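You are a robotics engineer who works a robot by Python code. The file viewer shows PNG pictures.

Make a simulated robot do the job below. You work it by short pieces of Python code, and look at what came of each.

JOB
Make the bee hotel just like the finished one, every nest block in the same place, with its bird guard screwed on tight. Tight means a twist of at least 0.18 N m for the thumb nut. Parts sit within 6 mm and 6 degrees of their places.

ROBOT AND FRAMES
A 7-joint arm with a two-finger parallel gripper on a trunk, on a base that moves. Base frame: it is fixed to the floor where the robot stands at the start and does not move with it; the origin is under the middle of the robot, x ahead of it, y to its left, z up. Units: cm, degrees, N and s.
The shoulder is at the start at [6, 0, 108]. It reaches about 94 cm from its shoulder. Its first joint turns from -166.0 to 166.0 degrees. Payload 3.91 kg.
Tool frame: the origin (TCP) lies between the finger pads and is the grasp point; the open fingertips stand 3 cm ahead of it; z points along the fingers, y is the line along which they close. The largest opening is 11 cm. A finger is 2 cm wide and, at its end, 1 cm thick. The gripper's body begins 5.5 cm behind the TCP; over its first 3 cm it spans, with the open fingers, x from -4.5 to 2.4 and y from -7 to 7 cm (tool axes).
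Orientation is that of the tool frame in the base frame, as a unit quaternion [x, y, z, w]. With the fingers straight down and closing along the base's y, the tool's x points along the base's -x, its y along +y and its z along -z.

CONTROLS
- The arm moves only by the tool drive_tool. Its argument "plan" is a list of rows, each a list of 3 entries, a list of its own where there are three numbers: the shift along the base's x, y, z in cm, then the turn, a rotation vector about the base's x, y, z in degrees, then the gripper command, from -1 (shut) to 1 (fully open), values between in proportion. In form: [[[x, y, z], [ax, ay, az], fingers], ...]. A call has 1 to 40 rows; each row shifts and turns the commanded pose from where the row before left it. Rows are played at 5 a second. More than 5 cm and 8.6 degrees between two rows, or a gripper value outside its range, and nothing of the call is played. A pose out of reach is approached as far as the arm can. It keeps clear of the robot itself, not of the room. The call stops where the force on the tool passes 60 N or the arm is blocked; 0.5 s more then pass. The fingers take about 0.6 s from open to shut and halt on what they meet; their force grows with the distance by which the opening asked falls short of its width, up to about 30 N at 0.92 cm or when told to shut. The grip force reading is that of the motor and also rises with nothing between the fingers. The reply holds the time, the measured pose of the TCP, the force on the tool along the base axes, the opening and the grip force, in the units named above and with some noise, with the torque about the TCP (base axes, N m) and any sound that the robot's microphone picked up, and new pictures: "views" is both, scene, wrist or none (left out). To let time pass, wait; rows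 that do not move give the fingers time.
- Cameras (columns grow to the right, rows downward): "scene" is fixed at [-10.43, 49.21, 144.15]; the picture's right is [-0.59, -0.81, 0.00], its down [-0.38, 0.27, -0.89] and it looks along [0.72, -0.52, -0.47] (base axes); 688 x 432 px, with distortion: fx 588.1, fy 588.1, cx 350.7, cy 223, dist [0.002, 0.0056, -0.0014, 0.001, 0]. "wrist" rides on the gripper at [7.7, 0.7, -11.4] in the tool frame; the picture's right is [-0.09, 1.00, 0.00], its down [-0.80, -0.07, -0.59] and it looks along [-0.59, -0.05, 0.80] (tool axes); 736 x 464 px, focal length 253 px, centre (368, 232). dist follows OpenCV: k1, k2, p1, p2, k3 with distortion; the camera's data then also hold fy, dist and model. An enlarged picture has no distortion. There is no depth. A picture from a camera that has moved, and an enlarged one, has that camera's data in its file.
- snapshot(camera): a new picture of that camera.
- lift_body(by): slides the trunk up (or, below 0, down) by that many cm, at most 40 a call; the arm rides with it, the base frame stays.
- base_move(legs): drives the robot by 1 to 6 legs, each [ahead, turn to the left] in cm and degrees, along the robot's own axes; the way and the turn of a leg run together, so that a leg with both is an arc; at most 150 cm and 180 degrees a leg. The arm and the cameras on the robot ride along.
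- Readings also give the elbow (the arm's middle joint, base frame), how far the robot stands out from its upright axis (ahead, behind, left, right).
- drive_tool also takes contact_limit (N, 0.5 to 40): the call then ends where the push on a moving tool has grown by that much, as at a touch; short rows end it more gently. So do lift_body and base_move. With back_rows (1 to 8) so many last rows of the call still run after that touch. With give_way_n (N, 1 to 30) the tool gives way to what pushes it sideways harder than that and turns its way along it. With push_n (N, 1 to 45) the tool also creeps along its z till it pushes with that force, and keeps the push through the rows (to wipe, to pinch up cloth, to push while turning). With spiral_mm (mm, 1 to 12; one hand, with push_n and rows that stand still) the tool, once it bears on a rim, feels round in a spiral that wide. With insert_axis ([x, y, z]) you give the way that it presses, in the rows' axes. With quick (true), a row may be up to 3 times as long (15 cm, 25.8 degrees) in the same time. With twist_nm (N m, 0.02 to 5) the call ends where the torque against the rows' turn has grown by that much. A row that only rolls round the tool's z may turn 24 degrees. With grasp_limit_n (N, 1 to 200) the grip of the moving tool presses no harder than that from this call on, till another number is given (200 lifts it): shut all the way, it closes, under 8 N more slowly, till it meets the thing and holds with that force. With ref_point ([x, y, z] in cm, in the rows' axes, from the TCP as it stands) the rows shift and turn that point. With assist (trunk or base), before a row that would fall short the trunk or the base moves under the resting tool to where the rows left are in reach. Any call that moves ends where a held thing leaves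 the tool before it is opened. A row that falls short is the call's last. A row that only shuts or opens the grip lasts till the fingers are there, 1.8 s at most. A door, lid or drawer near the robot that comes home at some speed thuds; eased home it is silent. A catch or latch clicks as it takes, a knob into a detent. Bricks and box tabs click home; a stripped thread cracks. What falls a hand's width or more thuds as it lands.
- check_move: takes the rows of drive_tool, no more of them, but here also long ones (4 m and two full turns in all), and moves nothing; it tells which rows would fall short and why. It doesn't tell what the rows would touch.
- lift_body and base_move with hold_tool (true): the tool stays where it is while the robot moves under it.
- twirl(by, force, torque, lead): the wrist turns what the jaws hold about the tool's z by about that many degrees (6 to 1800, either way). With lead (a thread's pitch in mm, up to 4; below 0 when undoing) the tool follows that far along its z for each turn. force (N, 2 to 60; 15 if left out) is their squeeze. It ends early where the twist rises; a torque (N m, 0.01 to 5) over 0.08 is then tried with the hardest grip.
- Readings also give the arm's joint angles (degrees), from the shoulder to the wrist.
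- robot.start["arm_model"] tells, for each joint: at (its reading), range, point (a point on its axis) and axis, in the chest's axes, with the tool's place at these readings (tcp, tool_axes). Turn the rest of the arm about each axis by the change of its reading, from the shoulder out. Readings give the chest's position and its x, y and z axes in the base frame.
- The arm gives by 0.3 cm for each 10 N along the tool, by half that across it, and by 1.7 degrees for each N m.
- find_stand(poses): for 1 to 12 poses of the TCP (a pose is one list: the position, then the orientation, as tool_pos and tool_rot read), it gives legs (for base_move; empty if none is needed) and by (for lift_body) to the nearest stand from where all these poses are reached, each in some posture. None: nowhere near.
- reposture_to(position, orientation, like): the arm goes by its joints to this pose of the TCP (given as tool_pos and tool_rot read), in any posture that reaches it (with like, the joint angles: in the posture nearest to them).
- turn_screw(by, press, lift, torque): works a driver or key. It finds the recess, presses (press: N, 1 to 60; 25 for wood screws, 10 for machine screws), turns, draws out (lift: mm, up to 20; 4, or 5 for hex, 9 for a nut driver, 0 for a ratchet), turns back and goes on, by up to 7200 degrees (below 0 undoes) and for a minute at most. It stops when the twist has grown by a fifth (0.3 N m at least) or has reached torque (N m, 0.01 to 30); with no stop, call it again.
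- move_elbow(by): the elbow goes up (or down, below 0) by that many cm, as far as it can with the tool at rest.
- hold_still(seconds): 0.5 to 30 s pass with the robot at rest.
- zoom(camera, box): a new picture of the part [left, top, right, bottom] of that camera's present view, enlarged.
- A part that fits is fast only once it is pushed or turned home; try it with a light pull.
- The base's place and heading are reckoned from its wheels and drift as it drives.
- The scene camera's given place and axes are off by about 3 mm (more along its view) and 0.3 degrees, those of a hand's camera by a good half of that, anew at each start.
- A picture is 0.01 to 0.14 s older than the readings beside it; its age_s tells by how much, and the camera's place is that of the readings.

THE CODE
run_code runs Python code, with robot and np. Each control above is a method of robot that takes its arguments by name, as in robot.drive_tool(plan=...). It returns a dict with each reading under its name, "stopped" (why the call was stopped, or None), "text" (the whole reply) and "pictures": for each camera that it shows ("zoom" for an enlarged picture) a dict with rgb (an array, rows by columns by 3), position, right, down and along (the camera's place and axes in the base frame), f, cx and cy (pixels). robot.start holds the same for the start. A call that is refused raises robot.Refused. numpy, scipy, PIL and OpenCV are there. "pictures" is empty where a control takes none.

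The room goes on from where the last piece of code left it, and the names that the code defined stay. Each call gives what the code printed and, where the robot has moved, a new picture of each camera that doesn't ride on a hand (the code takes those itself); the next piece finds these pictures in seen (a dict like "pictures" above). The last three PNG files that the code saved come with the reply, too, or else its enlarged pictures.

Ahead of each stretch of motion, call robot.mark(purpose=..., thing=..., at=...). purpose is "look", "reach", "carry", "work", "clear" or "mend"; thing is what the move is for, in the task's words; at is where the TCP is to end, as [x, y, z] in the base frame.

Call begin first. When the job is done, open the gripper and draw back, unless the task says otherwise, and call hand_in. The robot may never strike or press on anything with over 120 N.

Request:
begin()

```text
The code runs in /workdir/runs/start0.
time_s: 0.0
tool_pos: [37.73, -16.56, 116.56]
tool_rot: [0.0, 1.0, 0.0, 0.0]
wrist_force: [-0.5, -0.1, -0.3]
torque: [-0.02, 0.0, -0.01]
grip_width: 11.01
gripper_force: 0.0
joint angles: [-14.0, -4.0, -39.5, 114.1, -2.7, 69.0, -24.5]
elbow: [6.73, -2.38, 145.86]
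trunk travel left (down, up): [-52.5, 8.5]
robot x, y, heading: [0.11, 0.29, 0.0]
stands out: [42.9, 25.0, 25.8, 25.8]
chest position: [0.05, 0.1, 107.89]
chest axes: [[1.0, 0.0, 0.0], [0.0, 1.0, 0.0], [0.0, 0.0, 1.0]]
at 0 s; pictures: scene
```

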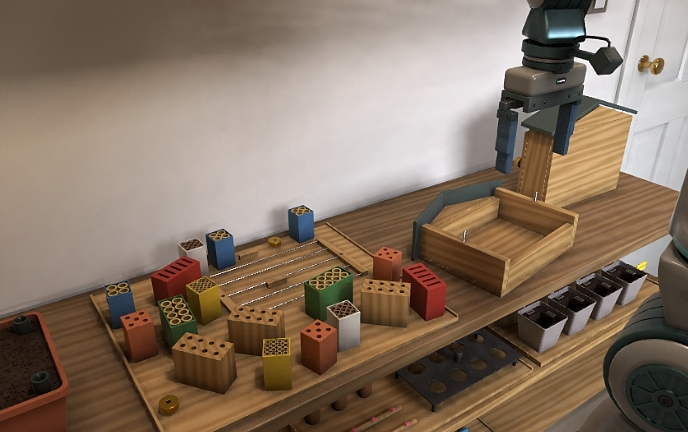

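```python
import numpy as np
from PIL import Image
print(robot.start.keys())
print(robot.start['text'])
print(robot.start['arm_model'])
w=robot.snapshot(camera='wrist')
print(w['text'])
pw=w['pictures']['wrist']
print({k:v for k,v in pw.items() if k!='rgb'})
Image.fromarray(pw['rgb']).save('w0.png')
z1=robot.zoom(camera='scene',box=[400,80,660,310])
print({k:v for k,v in z1['pictures']['zoom'].items() if k!='rgb'},z1['pictures']['zoom']['rgb'].shape)
Image.fromarray(z1['pictures']['zoom']['rgb']).save('z1.png')
z2=robot.zoom(camera='scene',box=[80,190,470,432])
Image.fromarray(z2['pictures']['zoom']['rgb']).save('z2.png')
```

```text
dict_keys(['stopped', 'text', 'time_s', 'tool_pos', 'tool_rot', 'wrist_force', 'torque', 'grip_width', 'gripper_force', 'joint angles', 'elbow', 'trunk travel left (down, up)', 'robot x, y, heading', 'stands out', 'chest position', 'chest axes', 'pictures', 'arm_model'])
time_s: 0.0
tool_pos: [37.73, -16.56, 116.56]
tool_rot: [0.0, 1.0, 0.0, 0.0]
wrist_force: [-0.5, -0.1, -0.3]
torque: [-0.02, 0.0, -0.01]
grip_width: 11.01
gripper_force: 0.0
joint angles: [-14.0, -4.0, -39.5, 114.1, -2.7, 69.0, -24.5]
elbow: [6.73, -2.38, 145.86]
trunk travel left (down, up): [-52.5, 8.5]
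robot x, y, heading: [0.11, 0.29, 0.0]
stands out: [42.9, 25.0, 25.8, 25.8]
chest position: [0.05, 0.1, 107.89]
chest axes: [[1.0, 0.0, 0.0], [0.0, 1.0, 0.0], [0.0, 0.0, 1.0]]
{'at': [-13.98, -4.0, -39.54, 114.12, -2.72, 69.0, -24.5], 'range': [[-164.0, 164.0], [-84.0, 118.0], [-147.0, 147.0], [2.0, 147.0], [-164.0, 164.0], [-115.0, 115.0], [-172.0, 172.0]], 'point': [[6.0, 0.0, -15.99], [6.0, 0.0, 0.01], [5.23, -0.2, 11.38], [6.83, -2.28, 38.12], [17.5, -7.34, 37.63], [37.71, -16.55, 29.09], [37.71, -16.55, 22.09]], 'axis': [[0.0, 0.0, -1.0], [-0.2416, 0.9704, 0.0], [-0.0678, -0.0169, 0.9976], [0.4298, 0.9018, 0.0445], [0.8494, -0.3872, -0.3586], [0.4148, 0.9099, 0.0001], [-0.0001, 0.0002, -1.0]], 'slides': [False, False, False, False, False, False, False], 'tcp': [37.71, -16.55, 8.59], 'tool_axes': [[-1.0, 0.0001, 0.0001], [0.0001, 1.0, 0.0002], [-0.0001, 0.0002, -1.0]]}
taken
{'position': array([ 30.11, -15.87, 128.05]), 'right': array([ 0.0886,  0.9961, -0.0018]), 'down': array([ 0.8002, -0.0701,  0.5956]), 'along': array([ 0.5932, -0.0542, -0.8033]), 'f': 253.3, 'cx': 368.0, 'cy': 232.0, 'age_s': 0.031}
{'position': array([-10.43,  49.21, 144.15]), 'right': array([-0.5869, -0.8096,  0.    ]), 'down': array([-0.3767,  0.2731, -0.8852]), 'along': array([ 0.7167, -0.5195, -0.4653]), 'f': 1108.0, 'cx': 19.1, 'cy': 269.0, 'age_s': 0.106} (433, 688, 3)
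at 0 s; pictures: w0.png, z1.png, z2.png
```

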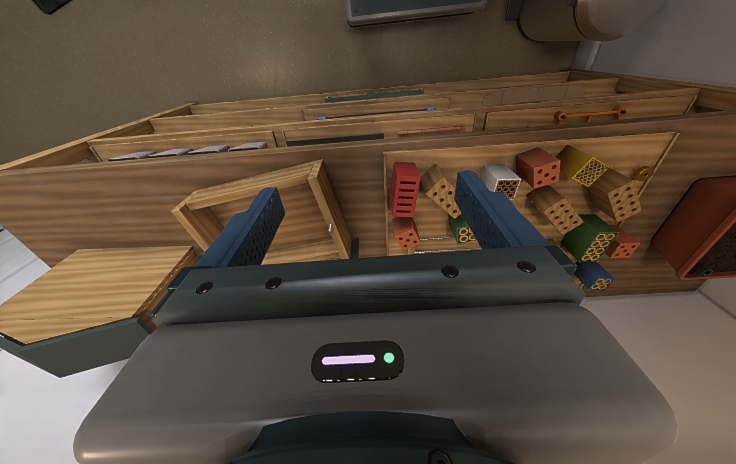

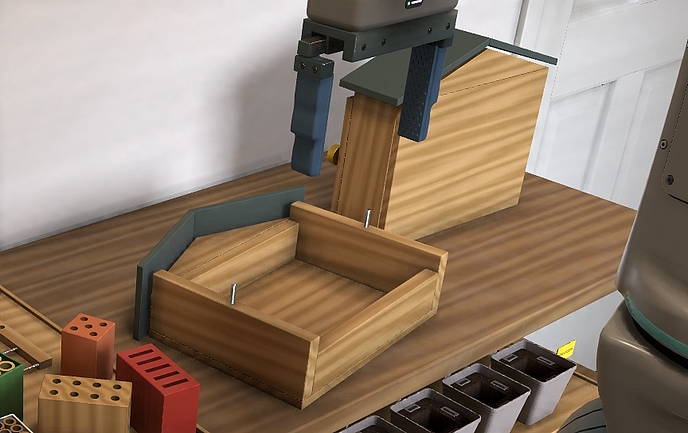

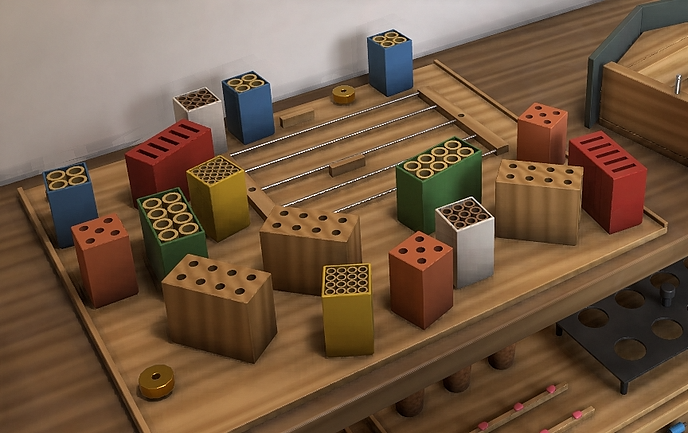

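```python
import cv2, pickle
from scipy.spatial.transform import Rotation as R
def ray(p,u,v):
    x=(u-p['cx'])/p['f']; y=(v-p['cy'])/p.get('fy',p['f'])
    if 'dist' in p and p['dist'] is not None:
        K=np.array([[p['f'],0,p['cx']],[0,p.get('fy',p['f']),p['cy']],[0,0,1]])
        x,y=cv2.undistortPoints(np.array([[[u,v]]],float),K,np.array(p['dist'],float))[0,0]
    d=np.array(p['right'])*x+np.array(p['down'])*y+np.array(p['along'])
    return np.array(p['position'],float),d/np.linalg.norm(d)
def onz(p,u,v,z):
    o,d=ray(p,u,v); return o+d*(z-o[2])/d[2]
def tri(*obs):
    A=np.zeros((3,3));b=np.zeros(3);rs=[]
    for p,u,v in obs:
        o,d=ray(p,u,v);M=np.eye(3)-np.outer(d,d);A+=M;b+=M@o;rs.append((o,M))
    X=np.linalg.solve(A,b)
    return X,[round(float(np.linalg.norm(M@(X-o))),2) for o,M in rs]
def proj(p,X):
    X=np.atleast_2d(np.array(X,float))-np.array(p['position'])
    z=X@p['along']
    return np.stack([p['cx']+p['f']*(X@p['right'])/z,p['cy']+p.get('fy',p['f'])*(X@p['down'])/z],-1)
def zm(cam,box,name=None):
    p=robot.zoom(camera=cam,box=list(map(int,box)))['pictures']['zoom']
    if name: Image.fromarray(p['rgb']).save(name)
    return p
np.set_printoptions(precision=2,suppress=True)
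Z1=z1['pictures']['zoom'];Z2=z2['pictures']['zoom']
Za=zm('scene',[490,85,650,215],'a.png')
Zb=zm('wrist',[0,140,380,400],'b.png')
Zc=zm('wrist',[370,110,700,320],'c.png')
print(robot.start['pictures']['scene'].keys())
```

```text
dict_keys(['position', 'right', 'down', 'along', 'f', 'cx', 'cy', 'fy', 'dist', 'model', 'age_s', 'rgb'])
at 0 s; pictures: a.png, b.png, c.png
```

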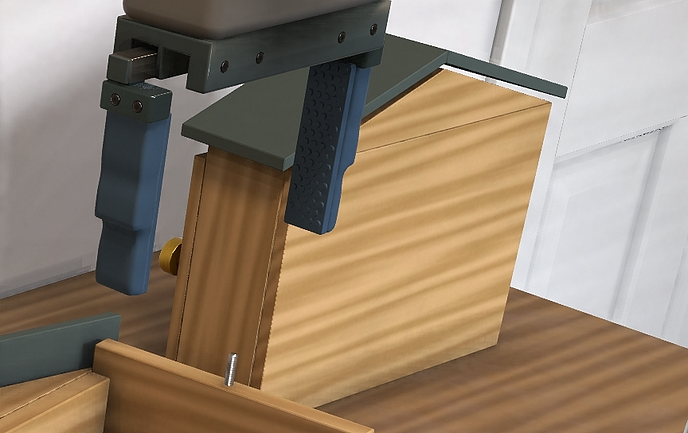

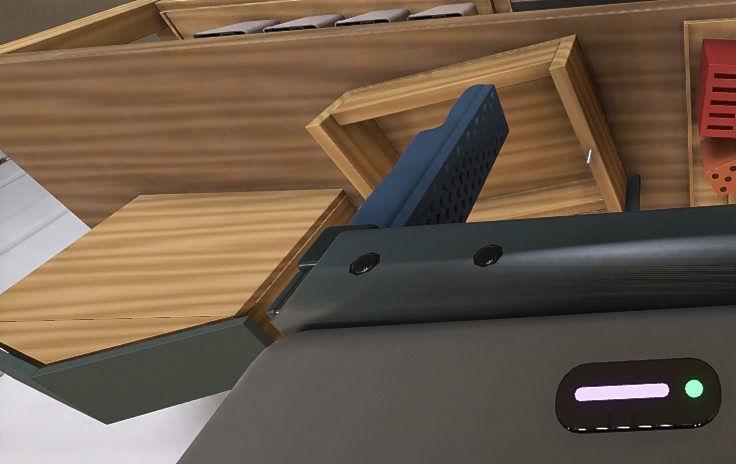

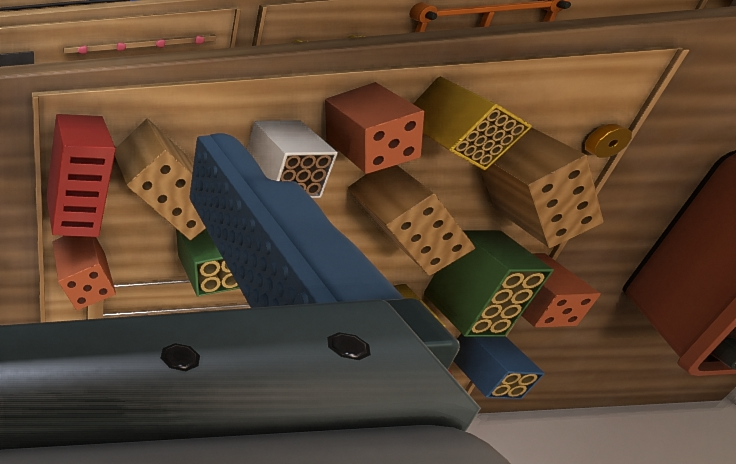

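```python
print('frame near-left top corner',tri((Z1,319,337),(Zb,576,37)))
print('frame near-right top corner',tri((Z1,447,253),(Zb,306,127)))
print('stud L top',tri((Z1,234,285),(Zb,588,151)))
print('hotel back bottom far',tri((Za,497,344),(Zb,139,195)))
print('hotel roof peak back',tri((Za,447,53),(Zb,30,378)))
print('hotel roof near back corner',tri((Za,283,160),(Zb,252,318)))
print('nut',tri((Z2,155,376),(Zc,611,140)))
print('orange front centre hole',tri((Z2,421,249),(Zc,394,141)))
print('orange left centre hole',tri((Z2,100,230),(Zc,567,309)))
print('orange right centre hole',tri((Z2,543,115),(Zc,87,288)))
print('tray corner',tri((Z2,667,222),(Zc,33,93)))
print(ray(Za,497,344))
```

```text
frame near-left top corner (array([ 43.46, -23.77,  91.64]), [0.14, 0.14])
frame near-right top corner (array([ 51.67, -55.03,  87.64]), [0.28, 0.28])
stud L top (array([ 55.16, -24.89,  91.44]), [0.2, 0.2])
hotel back bottom far (array([ 66.49, -96.22,  77.24]), [0.2, 0.2])
hotel roof peak back (array([  80.19, -103.05,   97.35]), [0.29, 0.29])
hotel roof near back corner (array([ 63.32, -57.55, 102.19]), [0.52, 0.52])
nut (array([54.15, 33.96, 83.5 ]), [0.18, 0.18])
orange front centre hole (array([49.64, 11.68, 88.98]), [0.05, 0.05])
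orange left centre hole (array([68.07, 32.94, 88.99]), [0.09, 0.09])
orange right centre hole (array([ 61.35, -10.99,  88.91]), [0.31, 0.31])
tray corner (array([ 45.92, -14.6 ,  82.59]), [0.06, 0.06])
(array([-10.43,  49.21, 144.15]), array([ 0.43, -0.82, -0.38]))
at 0 s; pictures: none, as the robot has not moved
```

```python
S0=robot.start['pictures']['scene']
for z in (81,82):
    print(z,'hotel back bottom far',onz(Za,497,344,z),onz(Zb,139,195,z),'back bottom near',onz(Zb,344,190,z), onz(Za,316,407,z))
    print('frame bottom corner',onz(Z1,302,408,z),onz(Z1,435,314,z))
    print('wall line',onz(Z1,0,251,z),onz(Z1,290,165,z),onz(S0,0,318,z), onz(Zc,480,411,z),onz(Zc,720,401,z))
    print('table front',onz(Zb,0,57,z),onz(Zb,700,2,z),onz(Zc,0,66,z),onz(Zc,700,19,z))
    print('table end',onz(Z1,527,172,z),onz(Z1,637,210,z))
Zd=zm('scene',[400,170,590,305],'a.png')
Ze=zm('scene',[190,195,390,320],'b.png')
Zf=zm('scene',[90,230,290,420],'c.png')
```

```text
81 hotel back bottom far [ 62.09 -88.28  81.  ] [ 63.9  -90.07  81.  ] back bottom near [ 65.49 -61.64  81.  ] [ 63.43 -67.49  81.  ]
frame bottom corner [ 46.5  -26.61  81.  ] [ 50.18 -53.13  81.  ]
wall line [ 92.22 -22.21  81.  ] [ 90.12 -73.56  81.  ] [93.91 50.03 81.  ] [92.77 40.5  81.  ] [93.37 69.8  81.  ]
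table front [ 43.83 -90.02  81.  ] [ 44.66 -12.8   81.  ] [ 44.06 -17.11  81.  ] [45.29 37.87 81.  ]
table end [ 67.84 -99.71  81.  ] [ 51.41 -99.62  81.  ]
82 hotel back bottom far [ 60.94 -86.1   82.  ] [ 63.18 -88.49  82.  ] back bottom near [ 64.74 -60.67  82.  ] [ 62.26 -65.64  82.  ]
frame bottom corner [ 45.6  -25.41  82.  ] [ 49.22 -51.51  82.  ]
wall line [ 90.59 -21.08  82.  ] [ 88.53 -71.62  82.  ] [92.26 50.02 82.  ] [91.43 39.3  82.  ] [92.02 67.98 82.  ]
table front [ 43.54 -88.45  82.  ] [ 44.35 -12.87  82.  ] [ 43.76 -17.09  82.  ] [44.97 36.72 82.  ]
table end [ 66.6  -97.35  82.  ] [ 50.43 -97.27  82.  ]
at 0 s; pictures: a.png, b.png, c.png
```

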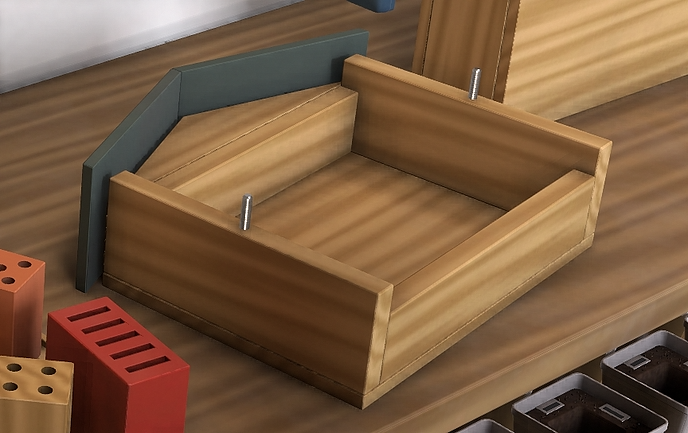

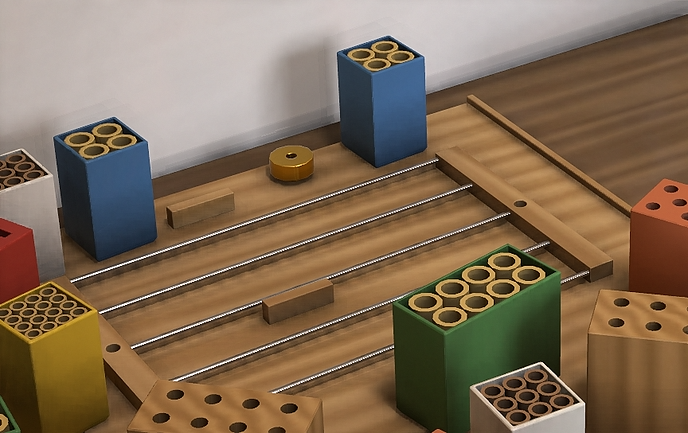

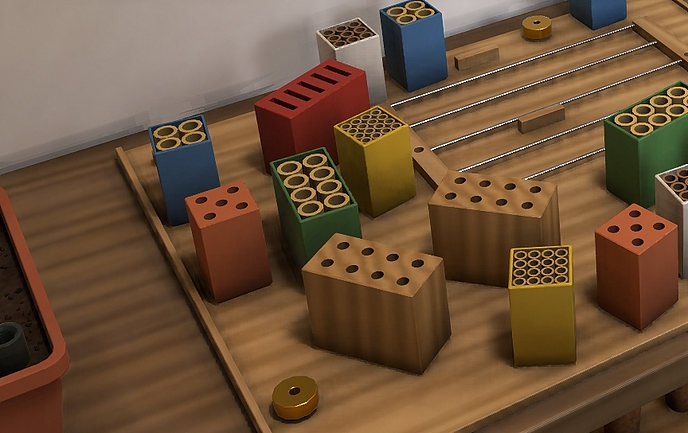

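```python
def height(p,b,t,zb):
    B=onz(p,*b,zb); o,d=ray(p,*t)
    s=((B[:2]-o[:2])@d[:2])/(d[:2]@d[:2]); return B,o+s*d
for zb in (80.5,81,81.5):
    print(zb,height(Zd,(362,409),(378,293),zb),height(Zd,(592,245),(600,148),zb), height(Zd,(104,286),(109,178),zb))
for n,uv in dict(nl=(378,293),nl_in=(393,285),nr=(612,141),nr_in=(600,148),fl=(109,178),fl_in=(125,171),fr=(357,54),fr_in=(344,60),sL=(245,229),sR=(472,99)).items():
    print(n,onz(Zd,*uv,90))
print('floor corner',onz(Zd,351,152,81.8))
print('floor legs',onz(pw,570,70,0),onz(pw,195,103,0))
for z in (10,20,30): print('base',onz(pw,350,25,z),onz(pw,485,10,z))
print('orange',height(Z2,(423,328),(426,271),82))
print([onz(Z2,*uv,89) for uv in [(389,248),(419,231),(453,250),(426,271)]])
print([onz(Z2,*uv,89) for uv in [(162,280),(188,253),(271,272),(247,303)]])
zm('wrist',[300,0,680,140],'a.png')
zm('scene',[560,150,688,432],'b.png')
```

```text
80.5 (array([ 46.81, -26.95,  80.5 ]), array([ 46.84, -26.92,  88.42])) (array([ 50.68, -54.23,  80.5 ]), array([ 51.28, -53.87,  87.7 ])) (array([ 66.01, -24.02,  80.5 ]), array([ 66.09, -23.94,  88.43]))
81 (array([ 46.36, -26.35,  81.  ]), array([ 46.39, -26.33,  88.86])) (array([ 50.2 , -53.42,  81.  ]), array([ 50.8 , -53.06,  88.15])) (array([ 65.41, -23.45,  81.  ]), array([ 65.49, -23.36,  88.87]))
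81.5 (array([ 45.91, -25.75,  81.5 ]), array([ 45.94, -25.73,  89.3 ])) (array([ 49.72, -52.61,  81.5 ]), array([ 50.31, -52.25,  88.59])) (array([ 64.81, -22.87,  81.5 ]), array([ 64.89, -22.79,  89.31]))
nl [ 45.22 -24.77  90.  ]
nl_in [ 45.3 -26.1  90. ]
nr [ 48.92 -51.14  90.  ]
nr_in [ 48.77 -49.68  90.  ]
fl [ 63.94 -21.88  90.  ]
fl_in [ 64.05 -23.3   90.  ]
fr [ 67.57 -48.34  90.  ]
fr_in [ 67.41 -46.83  90.  ]
sL [ 54.56 -24.03  90.  ]
sR [ 58.14 -48.94  90.  ]
floor corner [ 67.92 -49.52  81.8 ]
floor legs [46.53 68.91  0.  ] [ 44.61 -96.82   0.  ]
base [ 23.98 -22.07  10.  ] [24.13 25.73 10.  ]
base [ 24.5  -21.54  20.  ] [24.64 22.21 20.  ]
base [ 25.01 -21.02  30.  ] [25.14 18.68 30.  ]
orange (array([47.9 , 12.78, 82.  ]), array([47.68, 12.44, 88.21]))
[array([51.25, 13.84, 89.  ]), array([51.74, 10.47, 89.  ]), array([47.83,  9.58, 89.  ]), array([46.87, 12.96, 89.  ])]
[array([58.55, 31.02, 89.  ]), array([60.65, 27.95, 89.  ]), array([54.26, 23.37, 89.  ]), array([51.9, 26.6, 89. ])]
at 0 s; pictures: a.png, b.png
```

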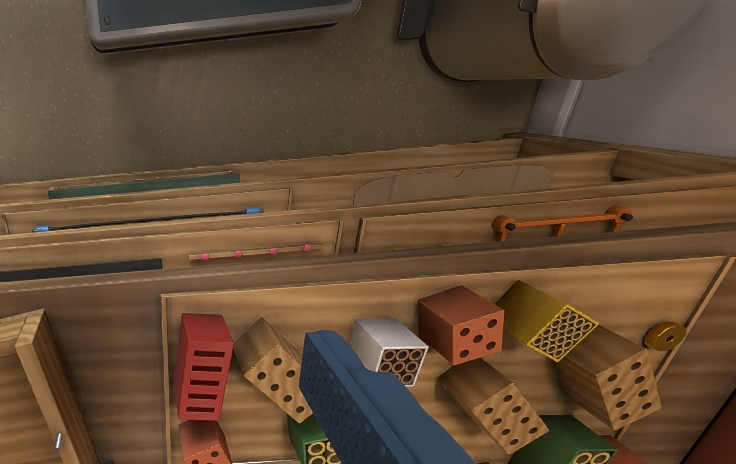

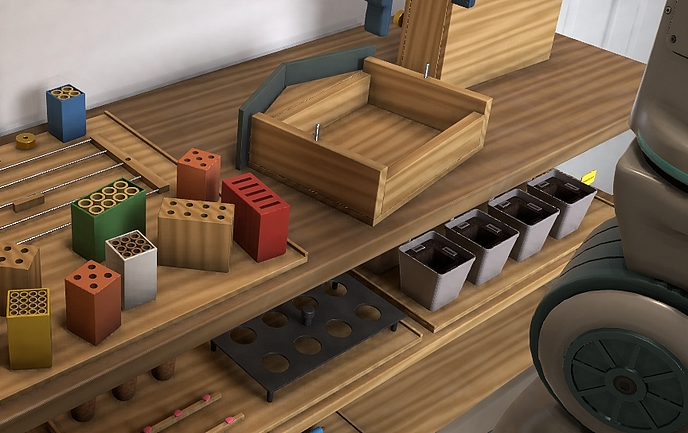

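```python
Zg=zm('scene',[440,0,688,180],'a.png')
tp=np.array(robot.start['tool_pos']);Rt=R.from_quat(robot.start['tool_rot'])
im=Zg['rgb'].copy()
for P in [(0,5.5,3),(0,-5.5,3),(1,5.5,3),(-1,5.5,3),(1,-5.5,3),(-1,-5.5,3),(7.7,.7,-11.4),(2.4,7,-5.5),(-4.5,7,-5.5),(2.4,-7,-5.5),(0,0,-20.5),(12,.7,-15)]:
    u,v=proj(Zg,tp+Rt.apply(P))[0]; cv2.circle(im,(int(u),int(v)),2,(255,0,0),-1)
Image.fromarray(im).save('a.png')
for z in (99,100,101):
    print(z,'eave front',onz(Za,183,127,z),'eave back',onz(Za,283,160,z),'far eave back',onz(Za,567,88,z), 'side top back far', onz(Za,552,102,z))
print(height(Za,(497,344),(552,102),81))
```

```text
99 eave front [ 76.94 -65.39  99.  ] eave back [ 68.04 -65.23  99.  ] far eave back [ 65.82 -97.02  99.  ] side top back far [ 64.5  -92.77  99.  ]
100 eave front [ 75.01 -62.85 100.  ] eave back [ 66.3 -62.7 100. ] far eave back [ 64.13 -93.78 100.  ] side top back far [ 62.84 -89.63 100.  ]
101 eave front [ 73.07 -60.31 101.  ] eave back [ 64.57 -60.16 101.  ] far eave back [ 62.44 -90.54 101.  ] side top back far [ 61.18 -86.48 101.  ]
(array([ 62.09, -88.28,  81.  ]), array([ 62.12, -88.26, 100.44]))
at 0 s; pictures: a.png
```

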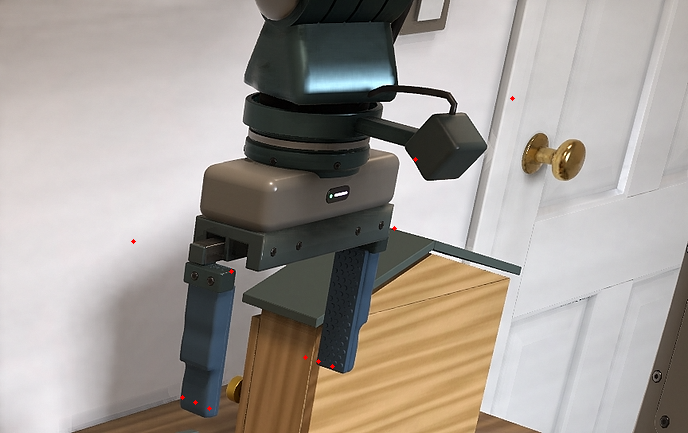

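```python
AM=robot.start['arm_model']
CAM_T=np.array(Rt.inv().apply(pw['position']-tp)); CAM_R=np.array([Rt.inv().apply(pw[k]) for k in ('right','down','along')])
print(CAM_T,CAM_R)
def camat(p,Rm):
    return dict(position=np.array(p)+Rm.apply(CAM_T),right=Rm.apply(CAM_R[0]),down=Rm.apply(CAM_R[1]),along=Rm.apply(CAM_R[2]),f=253.3,cx=368.,cy=232.)
mask=np.zeros((464,736),np.uint8)
cv2.fillPoly(mask,[np.array([(60,464),(75,430),(155,310),(185,268),(235,215),(268,185),(286,210),(262,263),(485,249),(455,198),(458,170),(480,174),(555,244),(588,295),(680,410),(680,464)])],1)
# hotel frame: origin at near front of block face, a along face (-y), n normal
Ho=np.array([71.7,-62.3,81]);Ha=np.array([-0.07,-0.9975,0]);Hn=np.array([0.9975,-0.07,0]);Hz=np.array([0,0,1.]);HM=np.array([Ha,Hn,Hz])
ga,gz=np.meshgrid(1.5+np.arange(12)*2+1,1.5+np.arange(8)*2+1)
G=np.stack([ga.ravel(),0*ga.ravel(),gz.ravel()],1);GW=Ho+G@HM
hand=np.array([(x,y,z) for x in(-1,1) for y in(-6.7,6.7) for z in(3,-2)]+[(x,y,z) for x in(-4.5,2.4) for y in(-7,0,7) for z in(-5.5,-11)]+[(x,y,z) for x in(7,11.5) for y in(-1.5,2.7) for z in(-10,-15.5)]+[(x,y,z) for x in(-5.5,5.5) for y in(-5.5,5.5) for z in(-16,-24)])
def score(v,S=np.array([20,0,108.]),verbose=False):
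    W=v[:3];Rm=R.from_rotvec(v[3:6]);p=W+Rm.apply([0,0,20.5])
    pen=max(0,np.linalg.norm(W-S)-71)
    hp=p+Rm.apply(hand); pen+=max(0,hp[:,0].max()-88)
    L=(hp-Ho)@HM.T
    dd=np.linalg.norm(np.maximum(0,np.maximum(np.array([-1.5,-9,-9])-L,L-np.array([28,3.8,0])-np.stack([0*L[:,0],0*L[:,0],20.5+np.clip(L[:,0],0,14)*0.45],1))),axis=1).min()
    pen+=max(0,4-dd)+max(0,95-hp[:,2].min())
    c=camat(p,Rm);uv=proj(c,GW);C=(c['position']-Ho)@HM.T
    if C[1]<3: return -10-pen+C[1]
    ok=(uv[:,0]>0)&(uv[:,0]<735)&(uv[:,1]>0)&(uv[:,1]<463)&((GW-c['position'])@c['along']>0)
    ok&=mask[np.clip(uv[:,1],0,463).astype(int),np.clip(uv[:,0],0,735).astype(int)]==0
    q=G+(C-G)*(2.0/C[1]); ok&=(q[:,0]>1.9)
    q=G+(C-G)*(2.3/C[1]); ok&=(q[:,2]<19.3+np.clip(q[:,0],0,13)*0.4)
    dist=np.linalg.norm(C-G,axis=1)
    s=ok.mean()+0.3*np.mean(ok*C[1]/dist)-pen*0.3
    if verbose: print('tcp',p,'q',Rm.as_quat(),'axes',Rm.as_matrix().T,'cam',c['position'],'vis',ok.mean(),'clear',dd,hp[:,0].max(),np.linalg.norm(W-S));print(ok.reshape(8,12)[::-1].astype(int))
    return s
rng=np.random.default_rng(0);res=[]
for t in range(14):
    zt=np.array([0,-1,-1.])+rng.normal(size=3)*0.4;zt/=np.linalg.norm(zt)
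    xt=np.array([1,0,0.5])+rng.normal(size=3)*0.6;xt-=zt*(xt@zt);xt/=np.linalg.norm(xt)
    v=np.r_[75,-42,115,R.from_matrix(np.stack([xt,np.cross(zt,xt),zt],1)).as_rotvec()];b=score(v)
    for i in range(1500):
        sg=(1 if i<800 else .3)
        v2=v+rng.normal(size=6)*np.array([2,2,2,.1,.1,.1])*sg;s=score(v2)
        if s>b:v,b=v2,s
    res.append((b,v))
res.sort(key=lambda r:-r[0])
for b,v in res[:4]: print(b,v);score(v,verbose=True)
```

```text
[  7.62   0.69 -11.49] [[-0.09  1.    0.  ]
 [-0.8  -0.07 -0.6 ]
 [-0.59 -0.05  0.8 ]]
0.9102409654478898 [ 77.35 -41.45 111.33   1.92  -0.53   0.35]
tcp [ 77.35 -60.3  103.28] q [ 0.8  -0.22  0.15  0.53] axes [[ 0.86 -0.2   0.47]
 [-0.51 -0.34  0.79]
 [-0.   -0.92 -0.39]] cam [ 83.54 -51.5  111.93] vis 0.8333333333333334 clear 4.199307763314195 87.99685752546159 70.8397520860056
[[0 0 1 1 1 1 1 1 1 1 1 1]
 [0 0 1 1 1 1 1 1 1 1 1 1]
 [0 0 1 1 1 1 1 1 1 1 1 1]
 [0 0 1 1 1 1 1 1 1 1 1 1]
 [0 0 1 1 1 1 1 1 1 1 1 1]
 [0 0 1 1 1 1 1 1 1 1 1 1]
 [0 0 1 1 1 1 1 1 1 1 1 1]
 [0 0 1 1 1 1 1 1 1 1 1 1]]
0.9099312235780777 [ 77.18 -41.11 114.15   2.17  -0.11  -0.12]
tcp [ 74.54 -57.87 102.64] q [ 0.88 -0.04 -0.05  0.47] axes [[ 0.99 -0.13 -0.05]
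 [-0.03 -0.56  0.83]
 [-0.13 -0.82 -0.56]] cam [ 83.55 -49.82 109.32] vis 0.8333333333333334 clear 4.1819380480316575 87.98083597415595 70.69183922737905
[[0 0 1 1 1 1 1 1 1 1 1 1]
 [0 0 1 1 1 1 1 1 1 1 1 1]
 [0 0 1 1 1 1 1 1 1 1 1 1]
 [0 0 1 1 1 1 1 1 1 1 1 1]
 [0 0 1 1 1 1 1 1 1 1 1 1]
 [0 0 1 1 1 1 1 1 1 1 1 1]
 [0 0 1 1 1 1 1 1 1 1 1 1]
 [0 0 1 1 1 1 1 1 1 1 1 1]]
0.9098337548010825 [ 77.27 -41.7  112.1    1.95  -0.53   0.32]
tcp [ 77.09 -60.29 103.46] q [ 0.81 -0.22  0.14  0.52] axes [[ 0.87 -0.22  0.45]
 [-0.5  -0.36  0.79]
 [-0.01 -0.91 -0.42]] cam [ 83.46 -51.78 112.26] vis 0.8333333333333334 clear 4.000162576365949 87.94817708810736 70.96661180845796
[[0 0 1 1 1 1 1 1 1 1 1 1]
 [0 0 1 1 1 1 1 1 1 1 1 1]
 [0 0 1 1 1 1 1 1 1 1 1 1]
 [0 0 1 1 1 1 1 1 1 1 1 1]
 [0 0 1 1 1 1 1 1 1 1 1 1]
 [0 0 1 1 1 1 1 1 1 1 1 1]
 [0 0 1 1 1 1 1 1 1 1 1 1]
 [0 0 1 1 1 1 1 1 1 1 1 1]]
0.9091426259835376 [ 78.16 -40.64 108.37   1.76  -0.64   0.43]
tcp [ 77.3  -60.33 102.74] q [ 0.75 -0.27  0.18  0.57] axes [[ 0.78 -0.2   0.59]
 [-0.62 -0.19  0.76]
 [-0.04 -0.96 -0.27]] cam [ 83.33 -50.96 110.89] vis 0.8333333333333334 clear 4.064501296574164 87.89810461256137 70.95168171093302
[[0 0 1 1 1 1 1 1 1 1 1 1]
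 [0 0 1 1 1 1 1 1 1 1 1 1]
 [0 0 1 1 1 1 1 1 1 1 1 1]
 [0 0 1 1 1 1 1 1 1 1 1 1]
 [0 0 1 1 1 1 1 1 1 1 1 1]
 [0 0 1 1 1 1 1 1 1 1 1 1]
 [0 0 1 1 1 1 1 1 1 1 1 1]
 [0 0 1 1 1 1 1 1 1 1 1 1]]
at 0 s; pictures: none, as the robot has not moved
```

```python
B0=dict(blueL=(69,177),orangeL=(100,230),greenL=(171,216),redL=(169,143),yellowB=(215,171),whiteB=(198,98),blueM=(246,83),blueR=(389,40),woodF=(217,277),woodM=(310,222),yellowF=(347,281),orangeF=(421,249),whiteF=(465,215),greenR=(440,159),woodR=(540,174),orangeR=(543,115),redR=(606,155))
B0={k:onz(Z2,*v,88.7) for k,v in B0.items()}
for k,v in B0.items(): print(k,v,[round(np.hypot(v[0]-21,v[1]-y),1) for y in(0,-6,-9)])
print('nuts',onz(Ze,291,156,83.3),onz(Z2,155,376,83.3),'handle',onz(Ze,298,291,84),'strip',onz(Ze,200,199,83.5))
for S in ([21,-6,112.],[21,-9,112.]):
    S=np.array(S);res=[]
    for t in range(6):
        zt=np.array([0,-.7,-1.])+rng.normal(size=3)*0.3;zt/=np.linalg.norm(zt)
        xt=np.array([1,0,0.3])+rng.normal(size=3)*0.5;xt-=zt*(xt@zt);xt/=np.linalg.norm(xt)
        v=np.r_[75,-48,118,R.from_matrix(np.stack([xt,np.cross(zt,xt),zt],1)).as_rotvec()];b=score(v,S)
        for i in range(1500):
            sg=(1 if i<800 else .3)
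            v2=v+rng.normal(size=6)*np.array([2,2,2,.1,.1,.1])*sg;s=score(v2,S)
            if s>b:v,b=v2,s
        res.append((b,v))
    res.sort(key=lambda r:-r[0])
    for b,v in res[:2]: print(S,b,v);score(v,S,verbose=True)
```

```text
blueL [78.59 32.54 88.7 ] [np.float64(66.1), np.float64(69.3), np.float64(71.0)]
orangeL [68.63 32.85 88.7 ] [np.float64(57.9), np.float64(61.5), np.float64(63.4)]
greenL [66.95 27.03 88.7 ] [np.float64(53.3), np.float64(56.6), np.float64(58.4)]
redL [78.83 22.62 88.7 ] [np.float64(62.1), np.float64(64.5), np.float64(65.9)]
yellowB [71.42 20.92 88.7 ] [np.float64(54.6), np.float64(57.2), np.float64(58.6)]
whiteB [85.73 16.71 88.7 ] [np.float64(66.8), np.float64(68.6), np.float64(69.6)]
blueM [85.78 11.1  88.7 ] [np.float64(65.7), np.float64(67.0), np.float64(67.8)]
blueR [85.58 -7.27 88.7 ] [np.float64(65.0), np.float64(64.6), np.float64(64.6)]
woodF [56.64 27.12 88.7 ] [np.float64(44.8), np.float64(48.6), np.float64(50.7)]
woodM [58.86 17.38 88.7 ] [np.float64(41.7), np.float64(44.5), np.float64(46.1)]
yellowF [49.91 18.7  88.7 ] [np.float64(34.4), np.float64(38.0), np.float64(40.0)]
orangeF [49.87 11.5  88.7 ] [np.float64(31.1), np.float64(33.8), np.float64(35.4)]
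whiteF [51.63  5.64 88.7 ] [np.float64(31.1), np.float64(32.8), np.float64(34.0)]
greenR [60.52  2.33 88.7 ] [np.float64(39.6), np.float64(40.4), np.float64(41.1)]
woodR [52.78 -3.92 88.7 ] [np.float64(32.0), np.float64(31.8), np.float64(32.2)]
orangeR [ 61.15 -11.1   88.7 ] [np.float64(41.7), np.float64(40.5), np.float64(40.2)]
redR [ 51.56 -11.25  88.7 ] [np.float64(32.6), np.float64(31.0), np.float64(30.6)]
nuts [86.51 -1.22 83.3 ] [54.62 33.93 83.3 ] handle [72.12  6.41 84.  ] strip [84.81  5.83 83.5 ]
[ 21.  -6. 112.] 0.9944365068620542 [ 77.77 -48.23 117.84   2.06  -0.69   0.3 ]
tcp [ 76.67 -65.3  106.54] q [ 0.83 -0.28  0.12  0.46] axes [[ 0.81 -0.36  0.46]
 [-0.58 -0.42  0.7 ]
 [-0.05 -0.83 -0.55]] cam [ 83.08 -58.75 116.86] vis 0.90625 clear 4.007440709713332 87.71516494557432 70.99439206437705
[[0 0 1 1 1 1 1 1 1 1 1 1]
 [0 1 1 1 1 1 1 1 1 1 1 1]
 [0 1 1 1 1 1 1 1 1 1 1 1]
 [0 1 1 1 1 1 1 1 1 1 1 1]
 [0 1 1 1 1 1 1 1 1 1 1 1]
 [0 1 1 1 1 1 1 1 1 1 1 1]
 [0 1 1 1 1 1 1 1 1 1 1 1]
 [0 1 1 1 1 1 1 1 1 1 1 1]]
[ 21.  -6. 112.] 0.9929800807250995 [ 78.48 -46.86 119.64   2.15  -0.82   0.34]
tcp [ 77.87 -62.41 106.29] q [ 0.85 -0.32  0.13  0.4 ] axes [[ 0.75 -0.44  0.48]
 [-0.66 -0.48  0.59]
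 [-0.03 -0.76 -0.65]] cam [ 83.51 -57.41 117.86] vis 0.90625 clear 4.006678769020592 87.99096326629729 70.9352668143886
[[0 0 1 1 1 1 1 1 1 1 1 1]
 [0 1 1 1 1 1 1 1 1 1 1 1]
 [0 1 1 1 1 1 1 1 1 1 1 1]
 [0 1 1 1 1 1 1 1 1 1 1 1]
 [0 1 1 1 1 1 1 1 1 1 1 1]
 [0 1 1 1 1 1 1 1 1 1 1 1]
 [0 1 1 1 1 1 1 1 1 1 1 1]
 [0 1 1 1 1 1 1 1 1 1 1 1]]
[ 21.  -9. 112.] 0.9957516500790327 [ 77.53 -50.69 120.95   2.19  -0.66   0.26]
tcp [ 76.81 -66.35 107.74] q [ 0.87 -0.26  0.1   0.41] axes [[ 0.84 -0.37  0.39]
 [-0.54 -0.53  0.66]
 [-0.04 -0.76 -0.64]] cam [ 83.26 -60.75 118.58] vis 0.90625 clear 4.060965493222163 87.85178201505019 70.80613976188317
[[0 0 1 1 1 1 1 1 1 1 1 1]
 [0 1 1 1 1 1 1 1 1 1 1 1]
 [0 1 1 1 1 1 1 1 1 1 1 1]
 [0 1 1 1 1 1 1 1 1 1 1 1]
 [0 1 1 1 1 1 1 1 1 1 1 1]
 [0 1 1 1 1 1 1 1 1 1 1 1]
 [0 1 1 1 1 1 1 1 1 1 1 1]
 [0 1 1 1 1 1 1 1 1 1 1 1]]
[ 21.  -9. 112.] 0.9956380607515686 [ 77.75 -48.33 118.54   2.1   -0.67   0.3 ]
tcp [ 77.08 -65.03 106.66] q [ 0.85 -0.27  0.12  0.44] axes [[ 0.83 -0.35  0.44]
 [-0.56 -0.46  0.68]
 [-0.03 -0.81 -0.58]] cam [ 83.37 -58.64 117.16] vis 0.90625 clear 4.02724367829855 87.93666540267645 69.35705999570816
[[0 0 1 1 1 1 1 1 1 1 1 1]
 [0 1 1 1 1 1 1 1 1 1 1 1]
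 [0 1 1 1 1 1 1 1 1 1 1 1]
 [0 1 1 1 1 1 1 1 1 1 1 1]
 [0 1 1 1 1 1 1 1 1 1 1 1]
 [0 1 1 1 1 1 1 1 1 1 1 1]
 [0 1 1 1 1 1 1 1 1 1 1 1]
 [0 1 1 1 1 1 1 1 1 1 1 1]]
at 0 s; pictures: none, as the robot has not moved
```

```python
robot.mark(purpose='look',thing='finished bee hotel',at=[52.3,-22.7,116.6])
r=robot.base_move(legs=[[2,-45],[14.2,45]])
print(r['text'])
PICS={}
def snap(name,save=None):
    r=robot.snapshot(camera='wrist');p=r['pictures']['wrist'];PICS[name]=p
    if save: Image.fromarray(p['rgb']).save(save)
    return p
p1=snap('p1','a.png')
print({k:v for k,v in p1.items() if k!='rgb'})
```

```text
time_s: 4.5
tool_pos: [52.25, -23.27, 116.51]
tool_rot: [0.008, 1.0, 0.0, -0.001]
wrist_force: [0.6, -0.4, 0.1]
torque: [-0.02, 0.02, 0.01]
grip_width: 11.01
gripper_force: 0.1
joint angles: [-13.9, -4.0, -39.5, 114.2, -2.7, 68.9, -24.5]
elbow: [21.83, -8.15, 145.85]
trunk travel left (down, up): [-52.5, 8.5]
robot x, y, heading: [14.62, -6.25, -1.1]
stands out: [42.9, 25.0, 25.8, 25.8]
chest position: [14.74, -6.27, 108.04]
chest axes: [[0.9999, -0.0151, 0.0002], [0.0151, 0.9999, 0.0001], [-0.0002, -0.0001, 1.0]]
{'position': array([ 44.56, -22.55, 127.91]), 'right': array([0.1 , 0.99, 0.  ]), 'down': array([ 0.8 , -0.08,  0.6 ]), 'along': array([ 0.59, -0.06, -0.8 ]), 'f': 253.3, 'cx': 368.0, 'cy': 232.0, 'age_s': 0.045}
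at 4 s; pictures: scene, a.png
```

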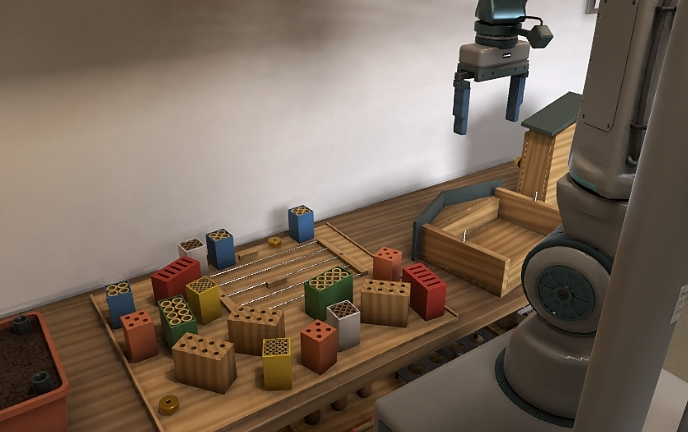

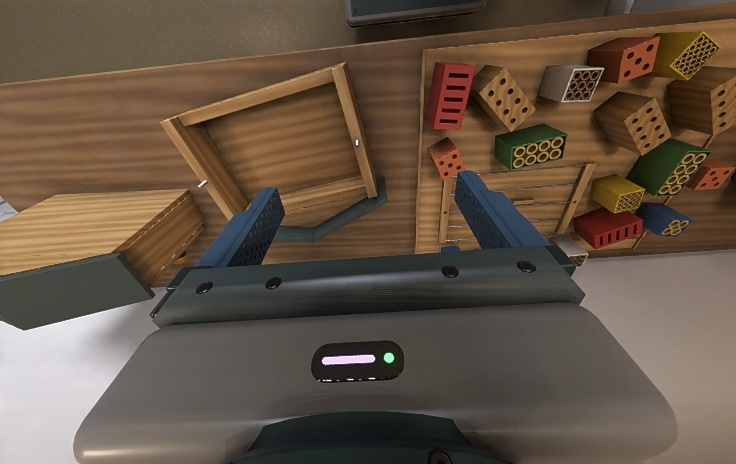

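```python
P1a=zm('wrist',[0,150,260,340],'a.png')
P1b=zm('wrist',[150,50,410,250],'b.png')
P1c=zm('wrist',[410,20,736,290],'c.png')
P1d=zm('wrist',[420,40,620,190])
P1e=zm('wrist',[560,20,736,160])
P1f=zm('wrist',[560,130,736,280])
```

```text
at 4 s; pictures: a.png, b.png, c.png
```

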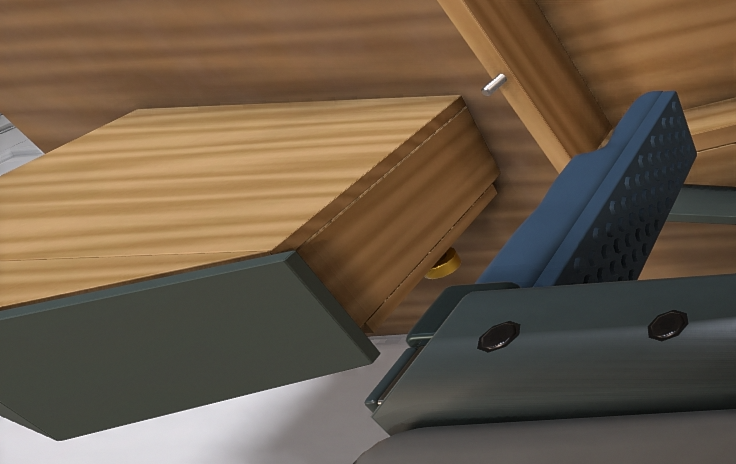

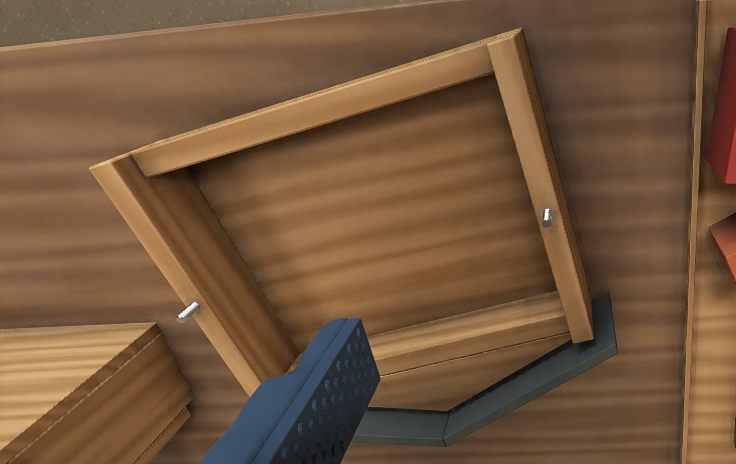

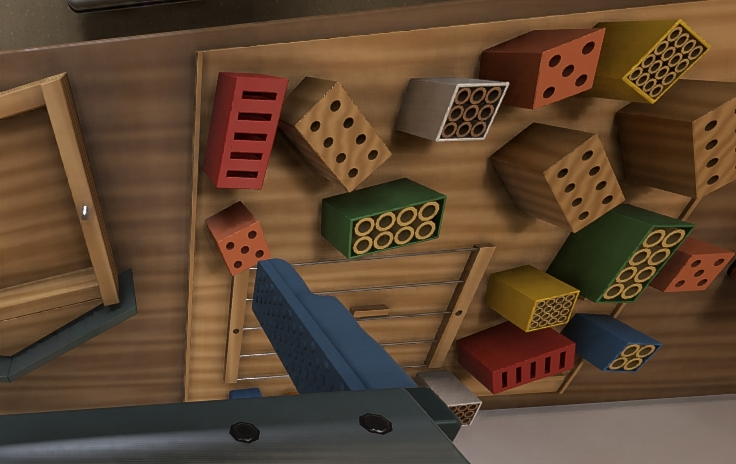

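```python
print('stud',tri((Zb,588,151),(P1b,548,209)), 'orangeF',tri((Zc,394,141),(P1c,568,71)),'orangeR',tri((Zc,87,288),(P1c,244,250)))
for z in (81,81.5):
    print(z,'wall',onz(P1a,375,335,z),onz(P1c,100,407,z),onz(P1c,480,411,z),onz(P1c,730,396,z))
    print('hotel base',onz(P1a,136,110,z),onz(P1a,461,96,z),onz(P1a,498,177,z))
    print('front',onz(P1b,0,53,z),onz(P1c,0,57,z),onz(P1c,400,11,z))
print(height(P1a,(461,96),(275,250),81.2))
for z in(100.5,101.5):print('eave',onz(P1a,290,262,z),onz(P1a,374,363,z))
for z in(106,107.5):print('peak front',onz(P1a,58,440,z))
print('nut',onz(P1a,447,272,91))
print('orangeF',onz(P1c,568,71,88.7),'orangeR',onz(P1c,244,250,88.7),'orangeL',onz(P1c,703,268,88.7),'blueL',onz(P1c,635,357,88.7))
```

```text
stud (array([ 55.46, -25.16,  90.66]), [0.01, 0.01]) orangeF (array([49.91, 12.02, 88.52]), [0.02, 0.02]) orangeR (array([ 61.41, -11.04,  89.18]), [0.15, 0.15])
81 wall [ 91.83 -86.63  81.  ] [ 86.73 -27.41  81.  ] [93.22 27.6  81.  ] [93.86 61.71 81.  ]
hotel base [ 62.94 -89.69  81.  ] [ 64.53 -61.49  81.  ] [ 72.7  -62.41  81.  ]
front [ 44.17 -61.47  81.  ] [ 44.7  -31.71  81.  ] [45.06  2.38 81.  ]
81.5 wall [ 91.32 -85.94  81.5 ] [ 86.28 -27.36  81.5 ] [92.7  27.06 81.5 ] [93.33 60.81 81.5 ]
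hotel base [ 62.74 -88.97  81.5 ] [ 64.32 -61.08  81.5 ] [ 72.4  -61.98  81.5 ]
front [ 44.18 -61.05  81.5 ] [ 44.7  -31.61  81.5 ] [45.05  2.12 81.5 ]
(array([ 64.44, -61.33,  81.2 ]), array([ 64.56, -61.27, 100.56]))
eave [ 65.58 -61.13 100.5 ] [ 74.85 -61.78 100.5 ]
eave [ 64.81 -59.72 101.5 ] [ 73.75 -60.34 101.5 ]
peak front [ 73.69 -77.76 106.  ]
peak front [ 71.7  -73.98 107.5 ]
nut [ 75.2  -62.57  91.  ]
orangeF [49.88 11.84 88.7 ] orangeR [ 61.54 -11.04  88.7 ] orangeL [67.92 33.12 88.7 ] blueL [78.52 33.14 88.7 ]
at 4 s; pictures: none, as the robot has not moved
```

```python
from scipy.spatial.transform import Slerp
ST=dict(p=np.array(r['tool_pos']),R=R.from_quat(r['tool_rot']),g=1.0)
def mkrows(p0,R0,g0,wps,vmax=4.5,wmax=8.0):
    rows=[];p=np.array(p0,float);Rc=R0;g=g0
    for wp in wps:
        p1=np.array(wp[0],float);R1=wp[1] if wp[1] is not None else Rc;g1=wp[2] if len(wp)>2 and wp[2] is not None else g
        vm=wp[3] if len(wp)>3 else vmax
        rv=(R1*Rc.inv()).as_rotvec(degrees=True)
        n=int(max(1,np.ceil(np.linalg.norm(p1-p)/vm-1e-6),np.ceil(np.linalg.norm(rv)/wmax-1e-6)))
        for i in range(n): rows.append([list(map(float,(p1-p)/n)),list(map(float,rv/n)),float(g+(g1-g)*(i+1)/n)])
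        p,Rc,g=p1,R1,g1
    return rows
Ho=np.array([71.9,-62.2,81.2]);Ha=np.array([-0.056,-0.9984,0]);Hn=np.array([0.9984,-0.056,0]);HM=np.array([Ha,Hn,Hz]);GW=Ho+G@HM
S=np.array([20.7,-6.2,109]);res=[]
def sc2(v): return score(v,S)-0.12*(R.from_rotvec(v[3:])*ST['R'].inv()).magnitude()
for t in range(8):
    zt=np.array([0,-.7,-1.])+rng.normal(size=3)*0.3;zt/=np.linalg.norm(zt)
    xt=np.array([.6,-.6,0.5])+rng.normal(size=3)*0.4;xt-=zt*(xt@zt);xt/=np.linalg.norm(xt)
    v=np.r_[75,-48,118,R.from_matrix(np.stack([xt,np.cross(zt,xt),zt],1)).as_rotvec()];b=sc2(v)
    for i in range(2000):
        sg=(1 if i<800 else .3)
        v2=v+rng.normal(size=6)*np.array([2,2,2,.1,.1,.1])*sg;s=sc2(v2)
        if s>b:v,b=v2,s
    res.append((b,v))
res.sort(key=lambda r:-r[0])
for b,v in res[:3]:
    Rl=R.from_rotvec(v[3:]);pl=v[:3]+Rl.apply([0,0,20.5])
    print(b,v,np.degrees((Rl*ST['R'].inv()).magnitude()));score(v,S,verbose=True)
    print(robot.check_move(plan=mkrows(ST['p'],ST['R'],1,[(pl,Rl)]))['text'])
```

```text
0.7155196626608744 [ 80.5  -42.37 120.98   2.05  -1.3    0.54] 121.57774485066567
tcp [ 80.52 -56.87 106.47] q [ 0.78 -0.49  0.2   0.32] axes [[ 0.43 -0.64  0.64]
 [-0.9  -0.3   0.3 ]
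 [ 0.   -0.71 -0.71]] cam [ 83.15 -53.82 119.68] vis 0.8958333333333334 clear 4.059781131863209 87.86796894818882 70.90878348015282
[[0 0 0 1 1 1 1 1 1 1 1 1]
 [0 1 1 1 1 1 1 1 1 1 1 1]
 [0 1 1 1 1 1 1 1 1 1 1 1]
 [0 1 1 1 1 1 1 1 1 1 1 1]
 [0 1 1 1 1 1 1 1 1 1 1 1]
 [0 1 1 1 1 1 1 1 1 1 1 1]
 [0 1 1 1 1 1 1 1 1 1 1 1]
 [0 1 1 1 1 1 1 1 1 1 1 1]]
every row is in reach
0.7140508842130875 [ 80.32 -43.25 119.32   1.97  -1.25   0.62] 122.94272285328863
tcp [ 80.74 -59.2  106.44] q [ 0.76 -0.48  0.24  0.36] axes [[ 0.42 -0.56  0.71]
 [-0.91 -0.28  0.31]
 [ 0.02 -0.78 -0.63]] cam [ 83.06 -54.75 119.3 ] vis 0.8958333333333334 clear 4.024139062390919 87.98691167608827 70.95229314019716
[[0 0 0 1 1 1 1 1 1 1 1 1]
 [0 1 1 1 1 1 1 1 1 1 1 1]
 [0 1 1 1 1 1 1 1 1 1 1 1]
 [0 1 1 1 1 1 1 1 1 1 1 1]
 [0 1 1 1 1 1 1 1 1 1 1 1]
 [0 1 1 1 1 1 1 1 1 1 1 1]
 [0 1 1 1 1 1 1 1 1 1 1 1]
 [0 1 1 1 1 1 1 1 1 1 1 1]]
every row is in reach
0.7130899157757185 [ 80.46 -42.44 121.21   2.09  -1.26   0.49] 123.34812827820316
tcp [ 80.23 -56.56 106.36] q [ 0.79 -0.48  0.19  0.32] axes [[ 0.47 -0.64  0.6 ]
 [-0.88 -0.33  0.33]
 [-0.01 -0.69 -0.72]] cam [ 83.32 -53.78 119.52] vis 0.8958333333333334 clear 4.129832672998544 87.93762582053935 70.95195955710281
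[[0 0 0 1 1 1 1 1 1 1 1 1]
 [0 1 1 1 1 1 1 1 1 1 1 1]
 [0 1 1 1 1 1 1 1 1 1 1 1]
 [0 1 1 1 1 1 1 1 1 1 1 1]
 [0 1 1 1 1 1 1 1 1 1 1 1]
 [0 1 1 1 1 1 1 1 1 1 1 1]
 [0 1 1 1 1 1 1 1 1 1 1 1]
 [0 1 1 1 1 1 1 1 1 1 1 1]]
every row is in reach
at 4 s; pictures: scene
```

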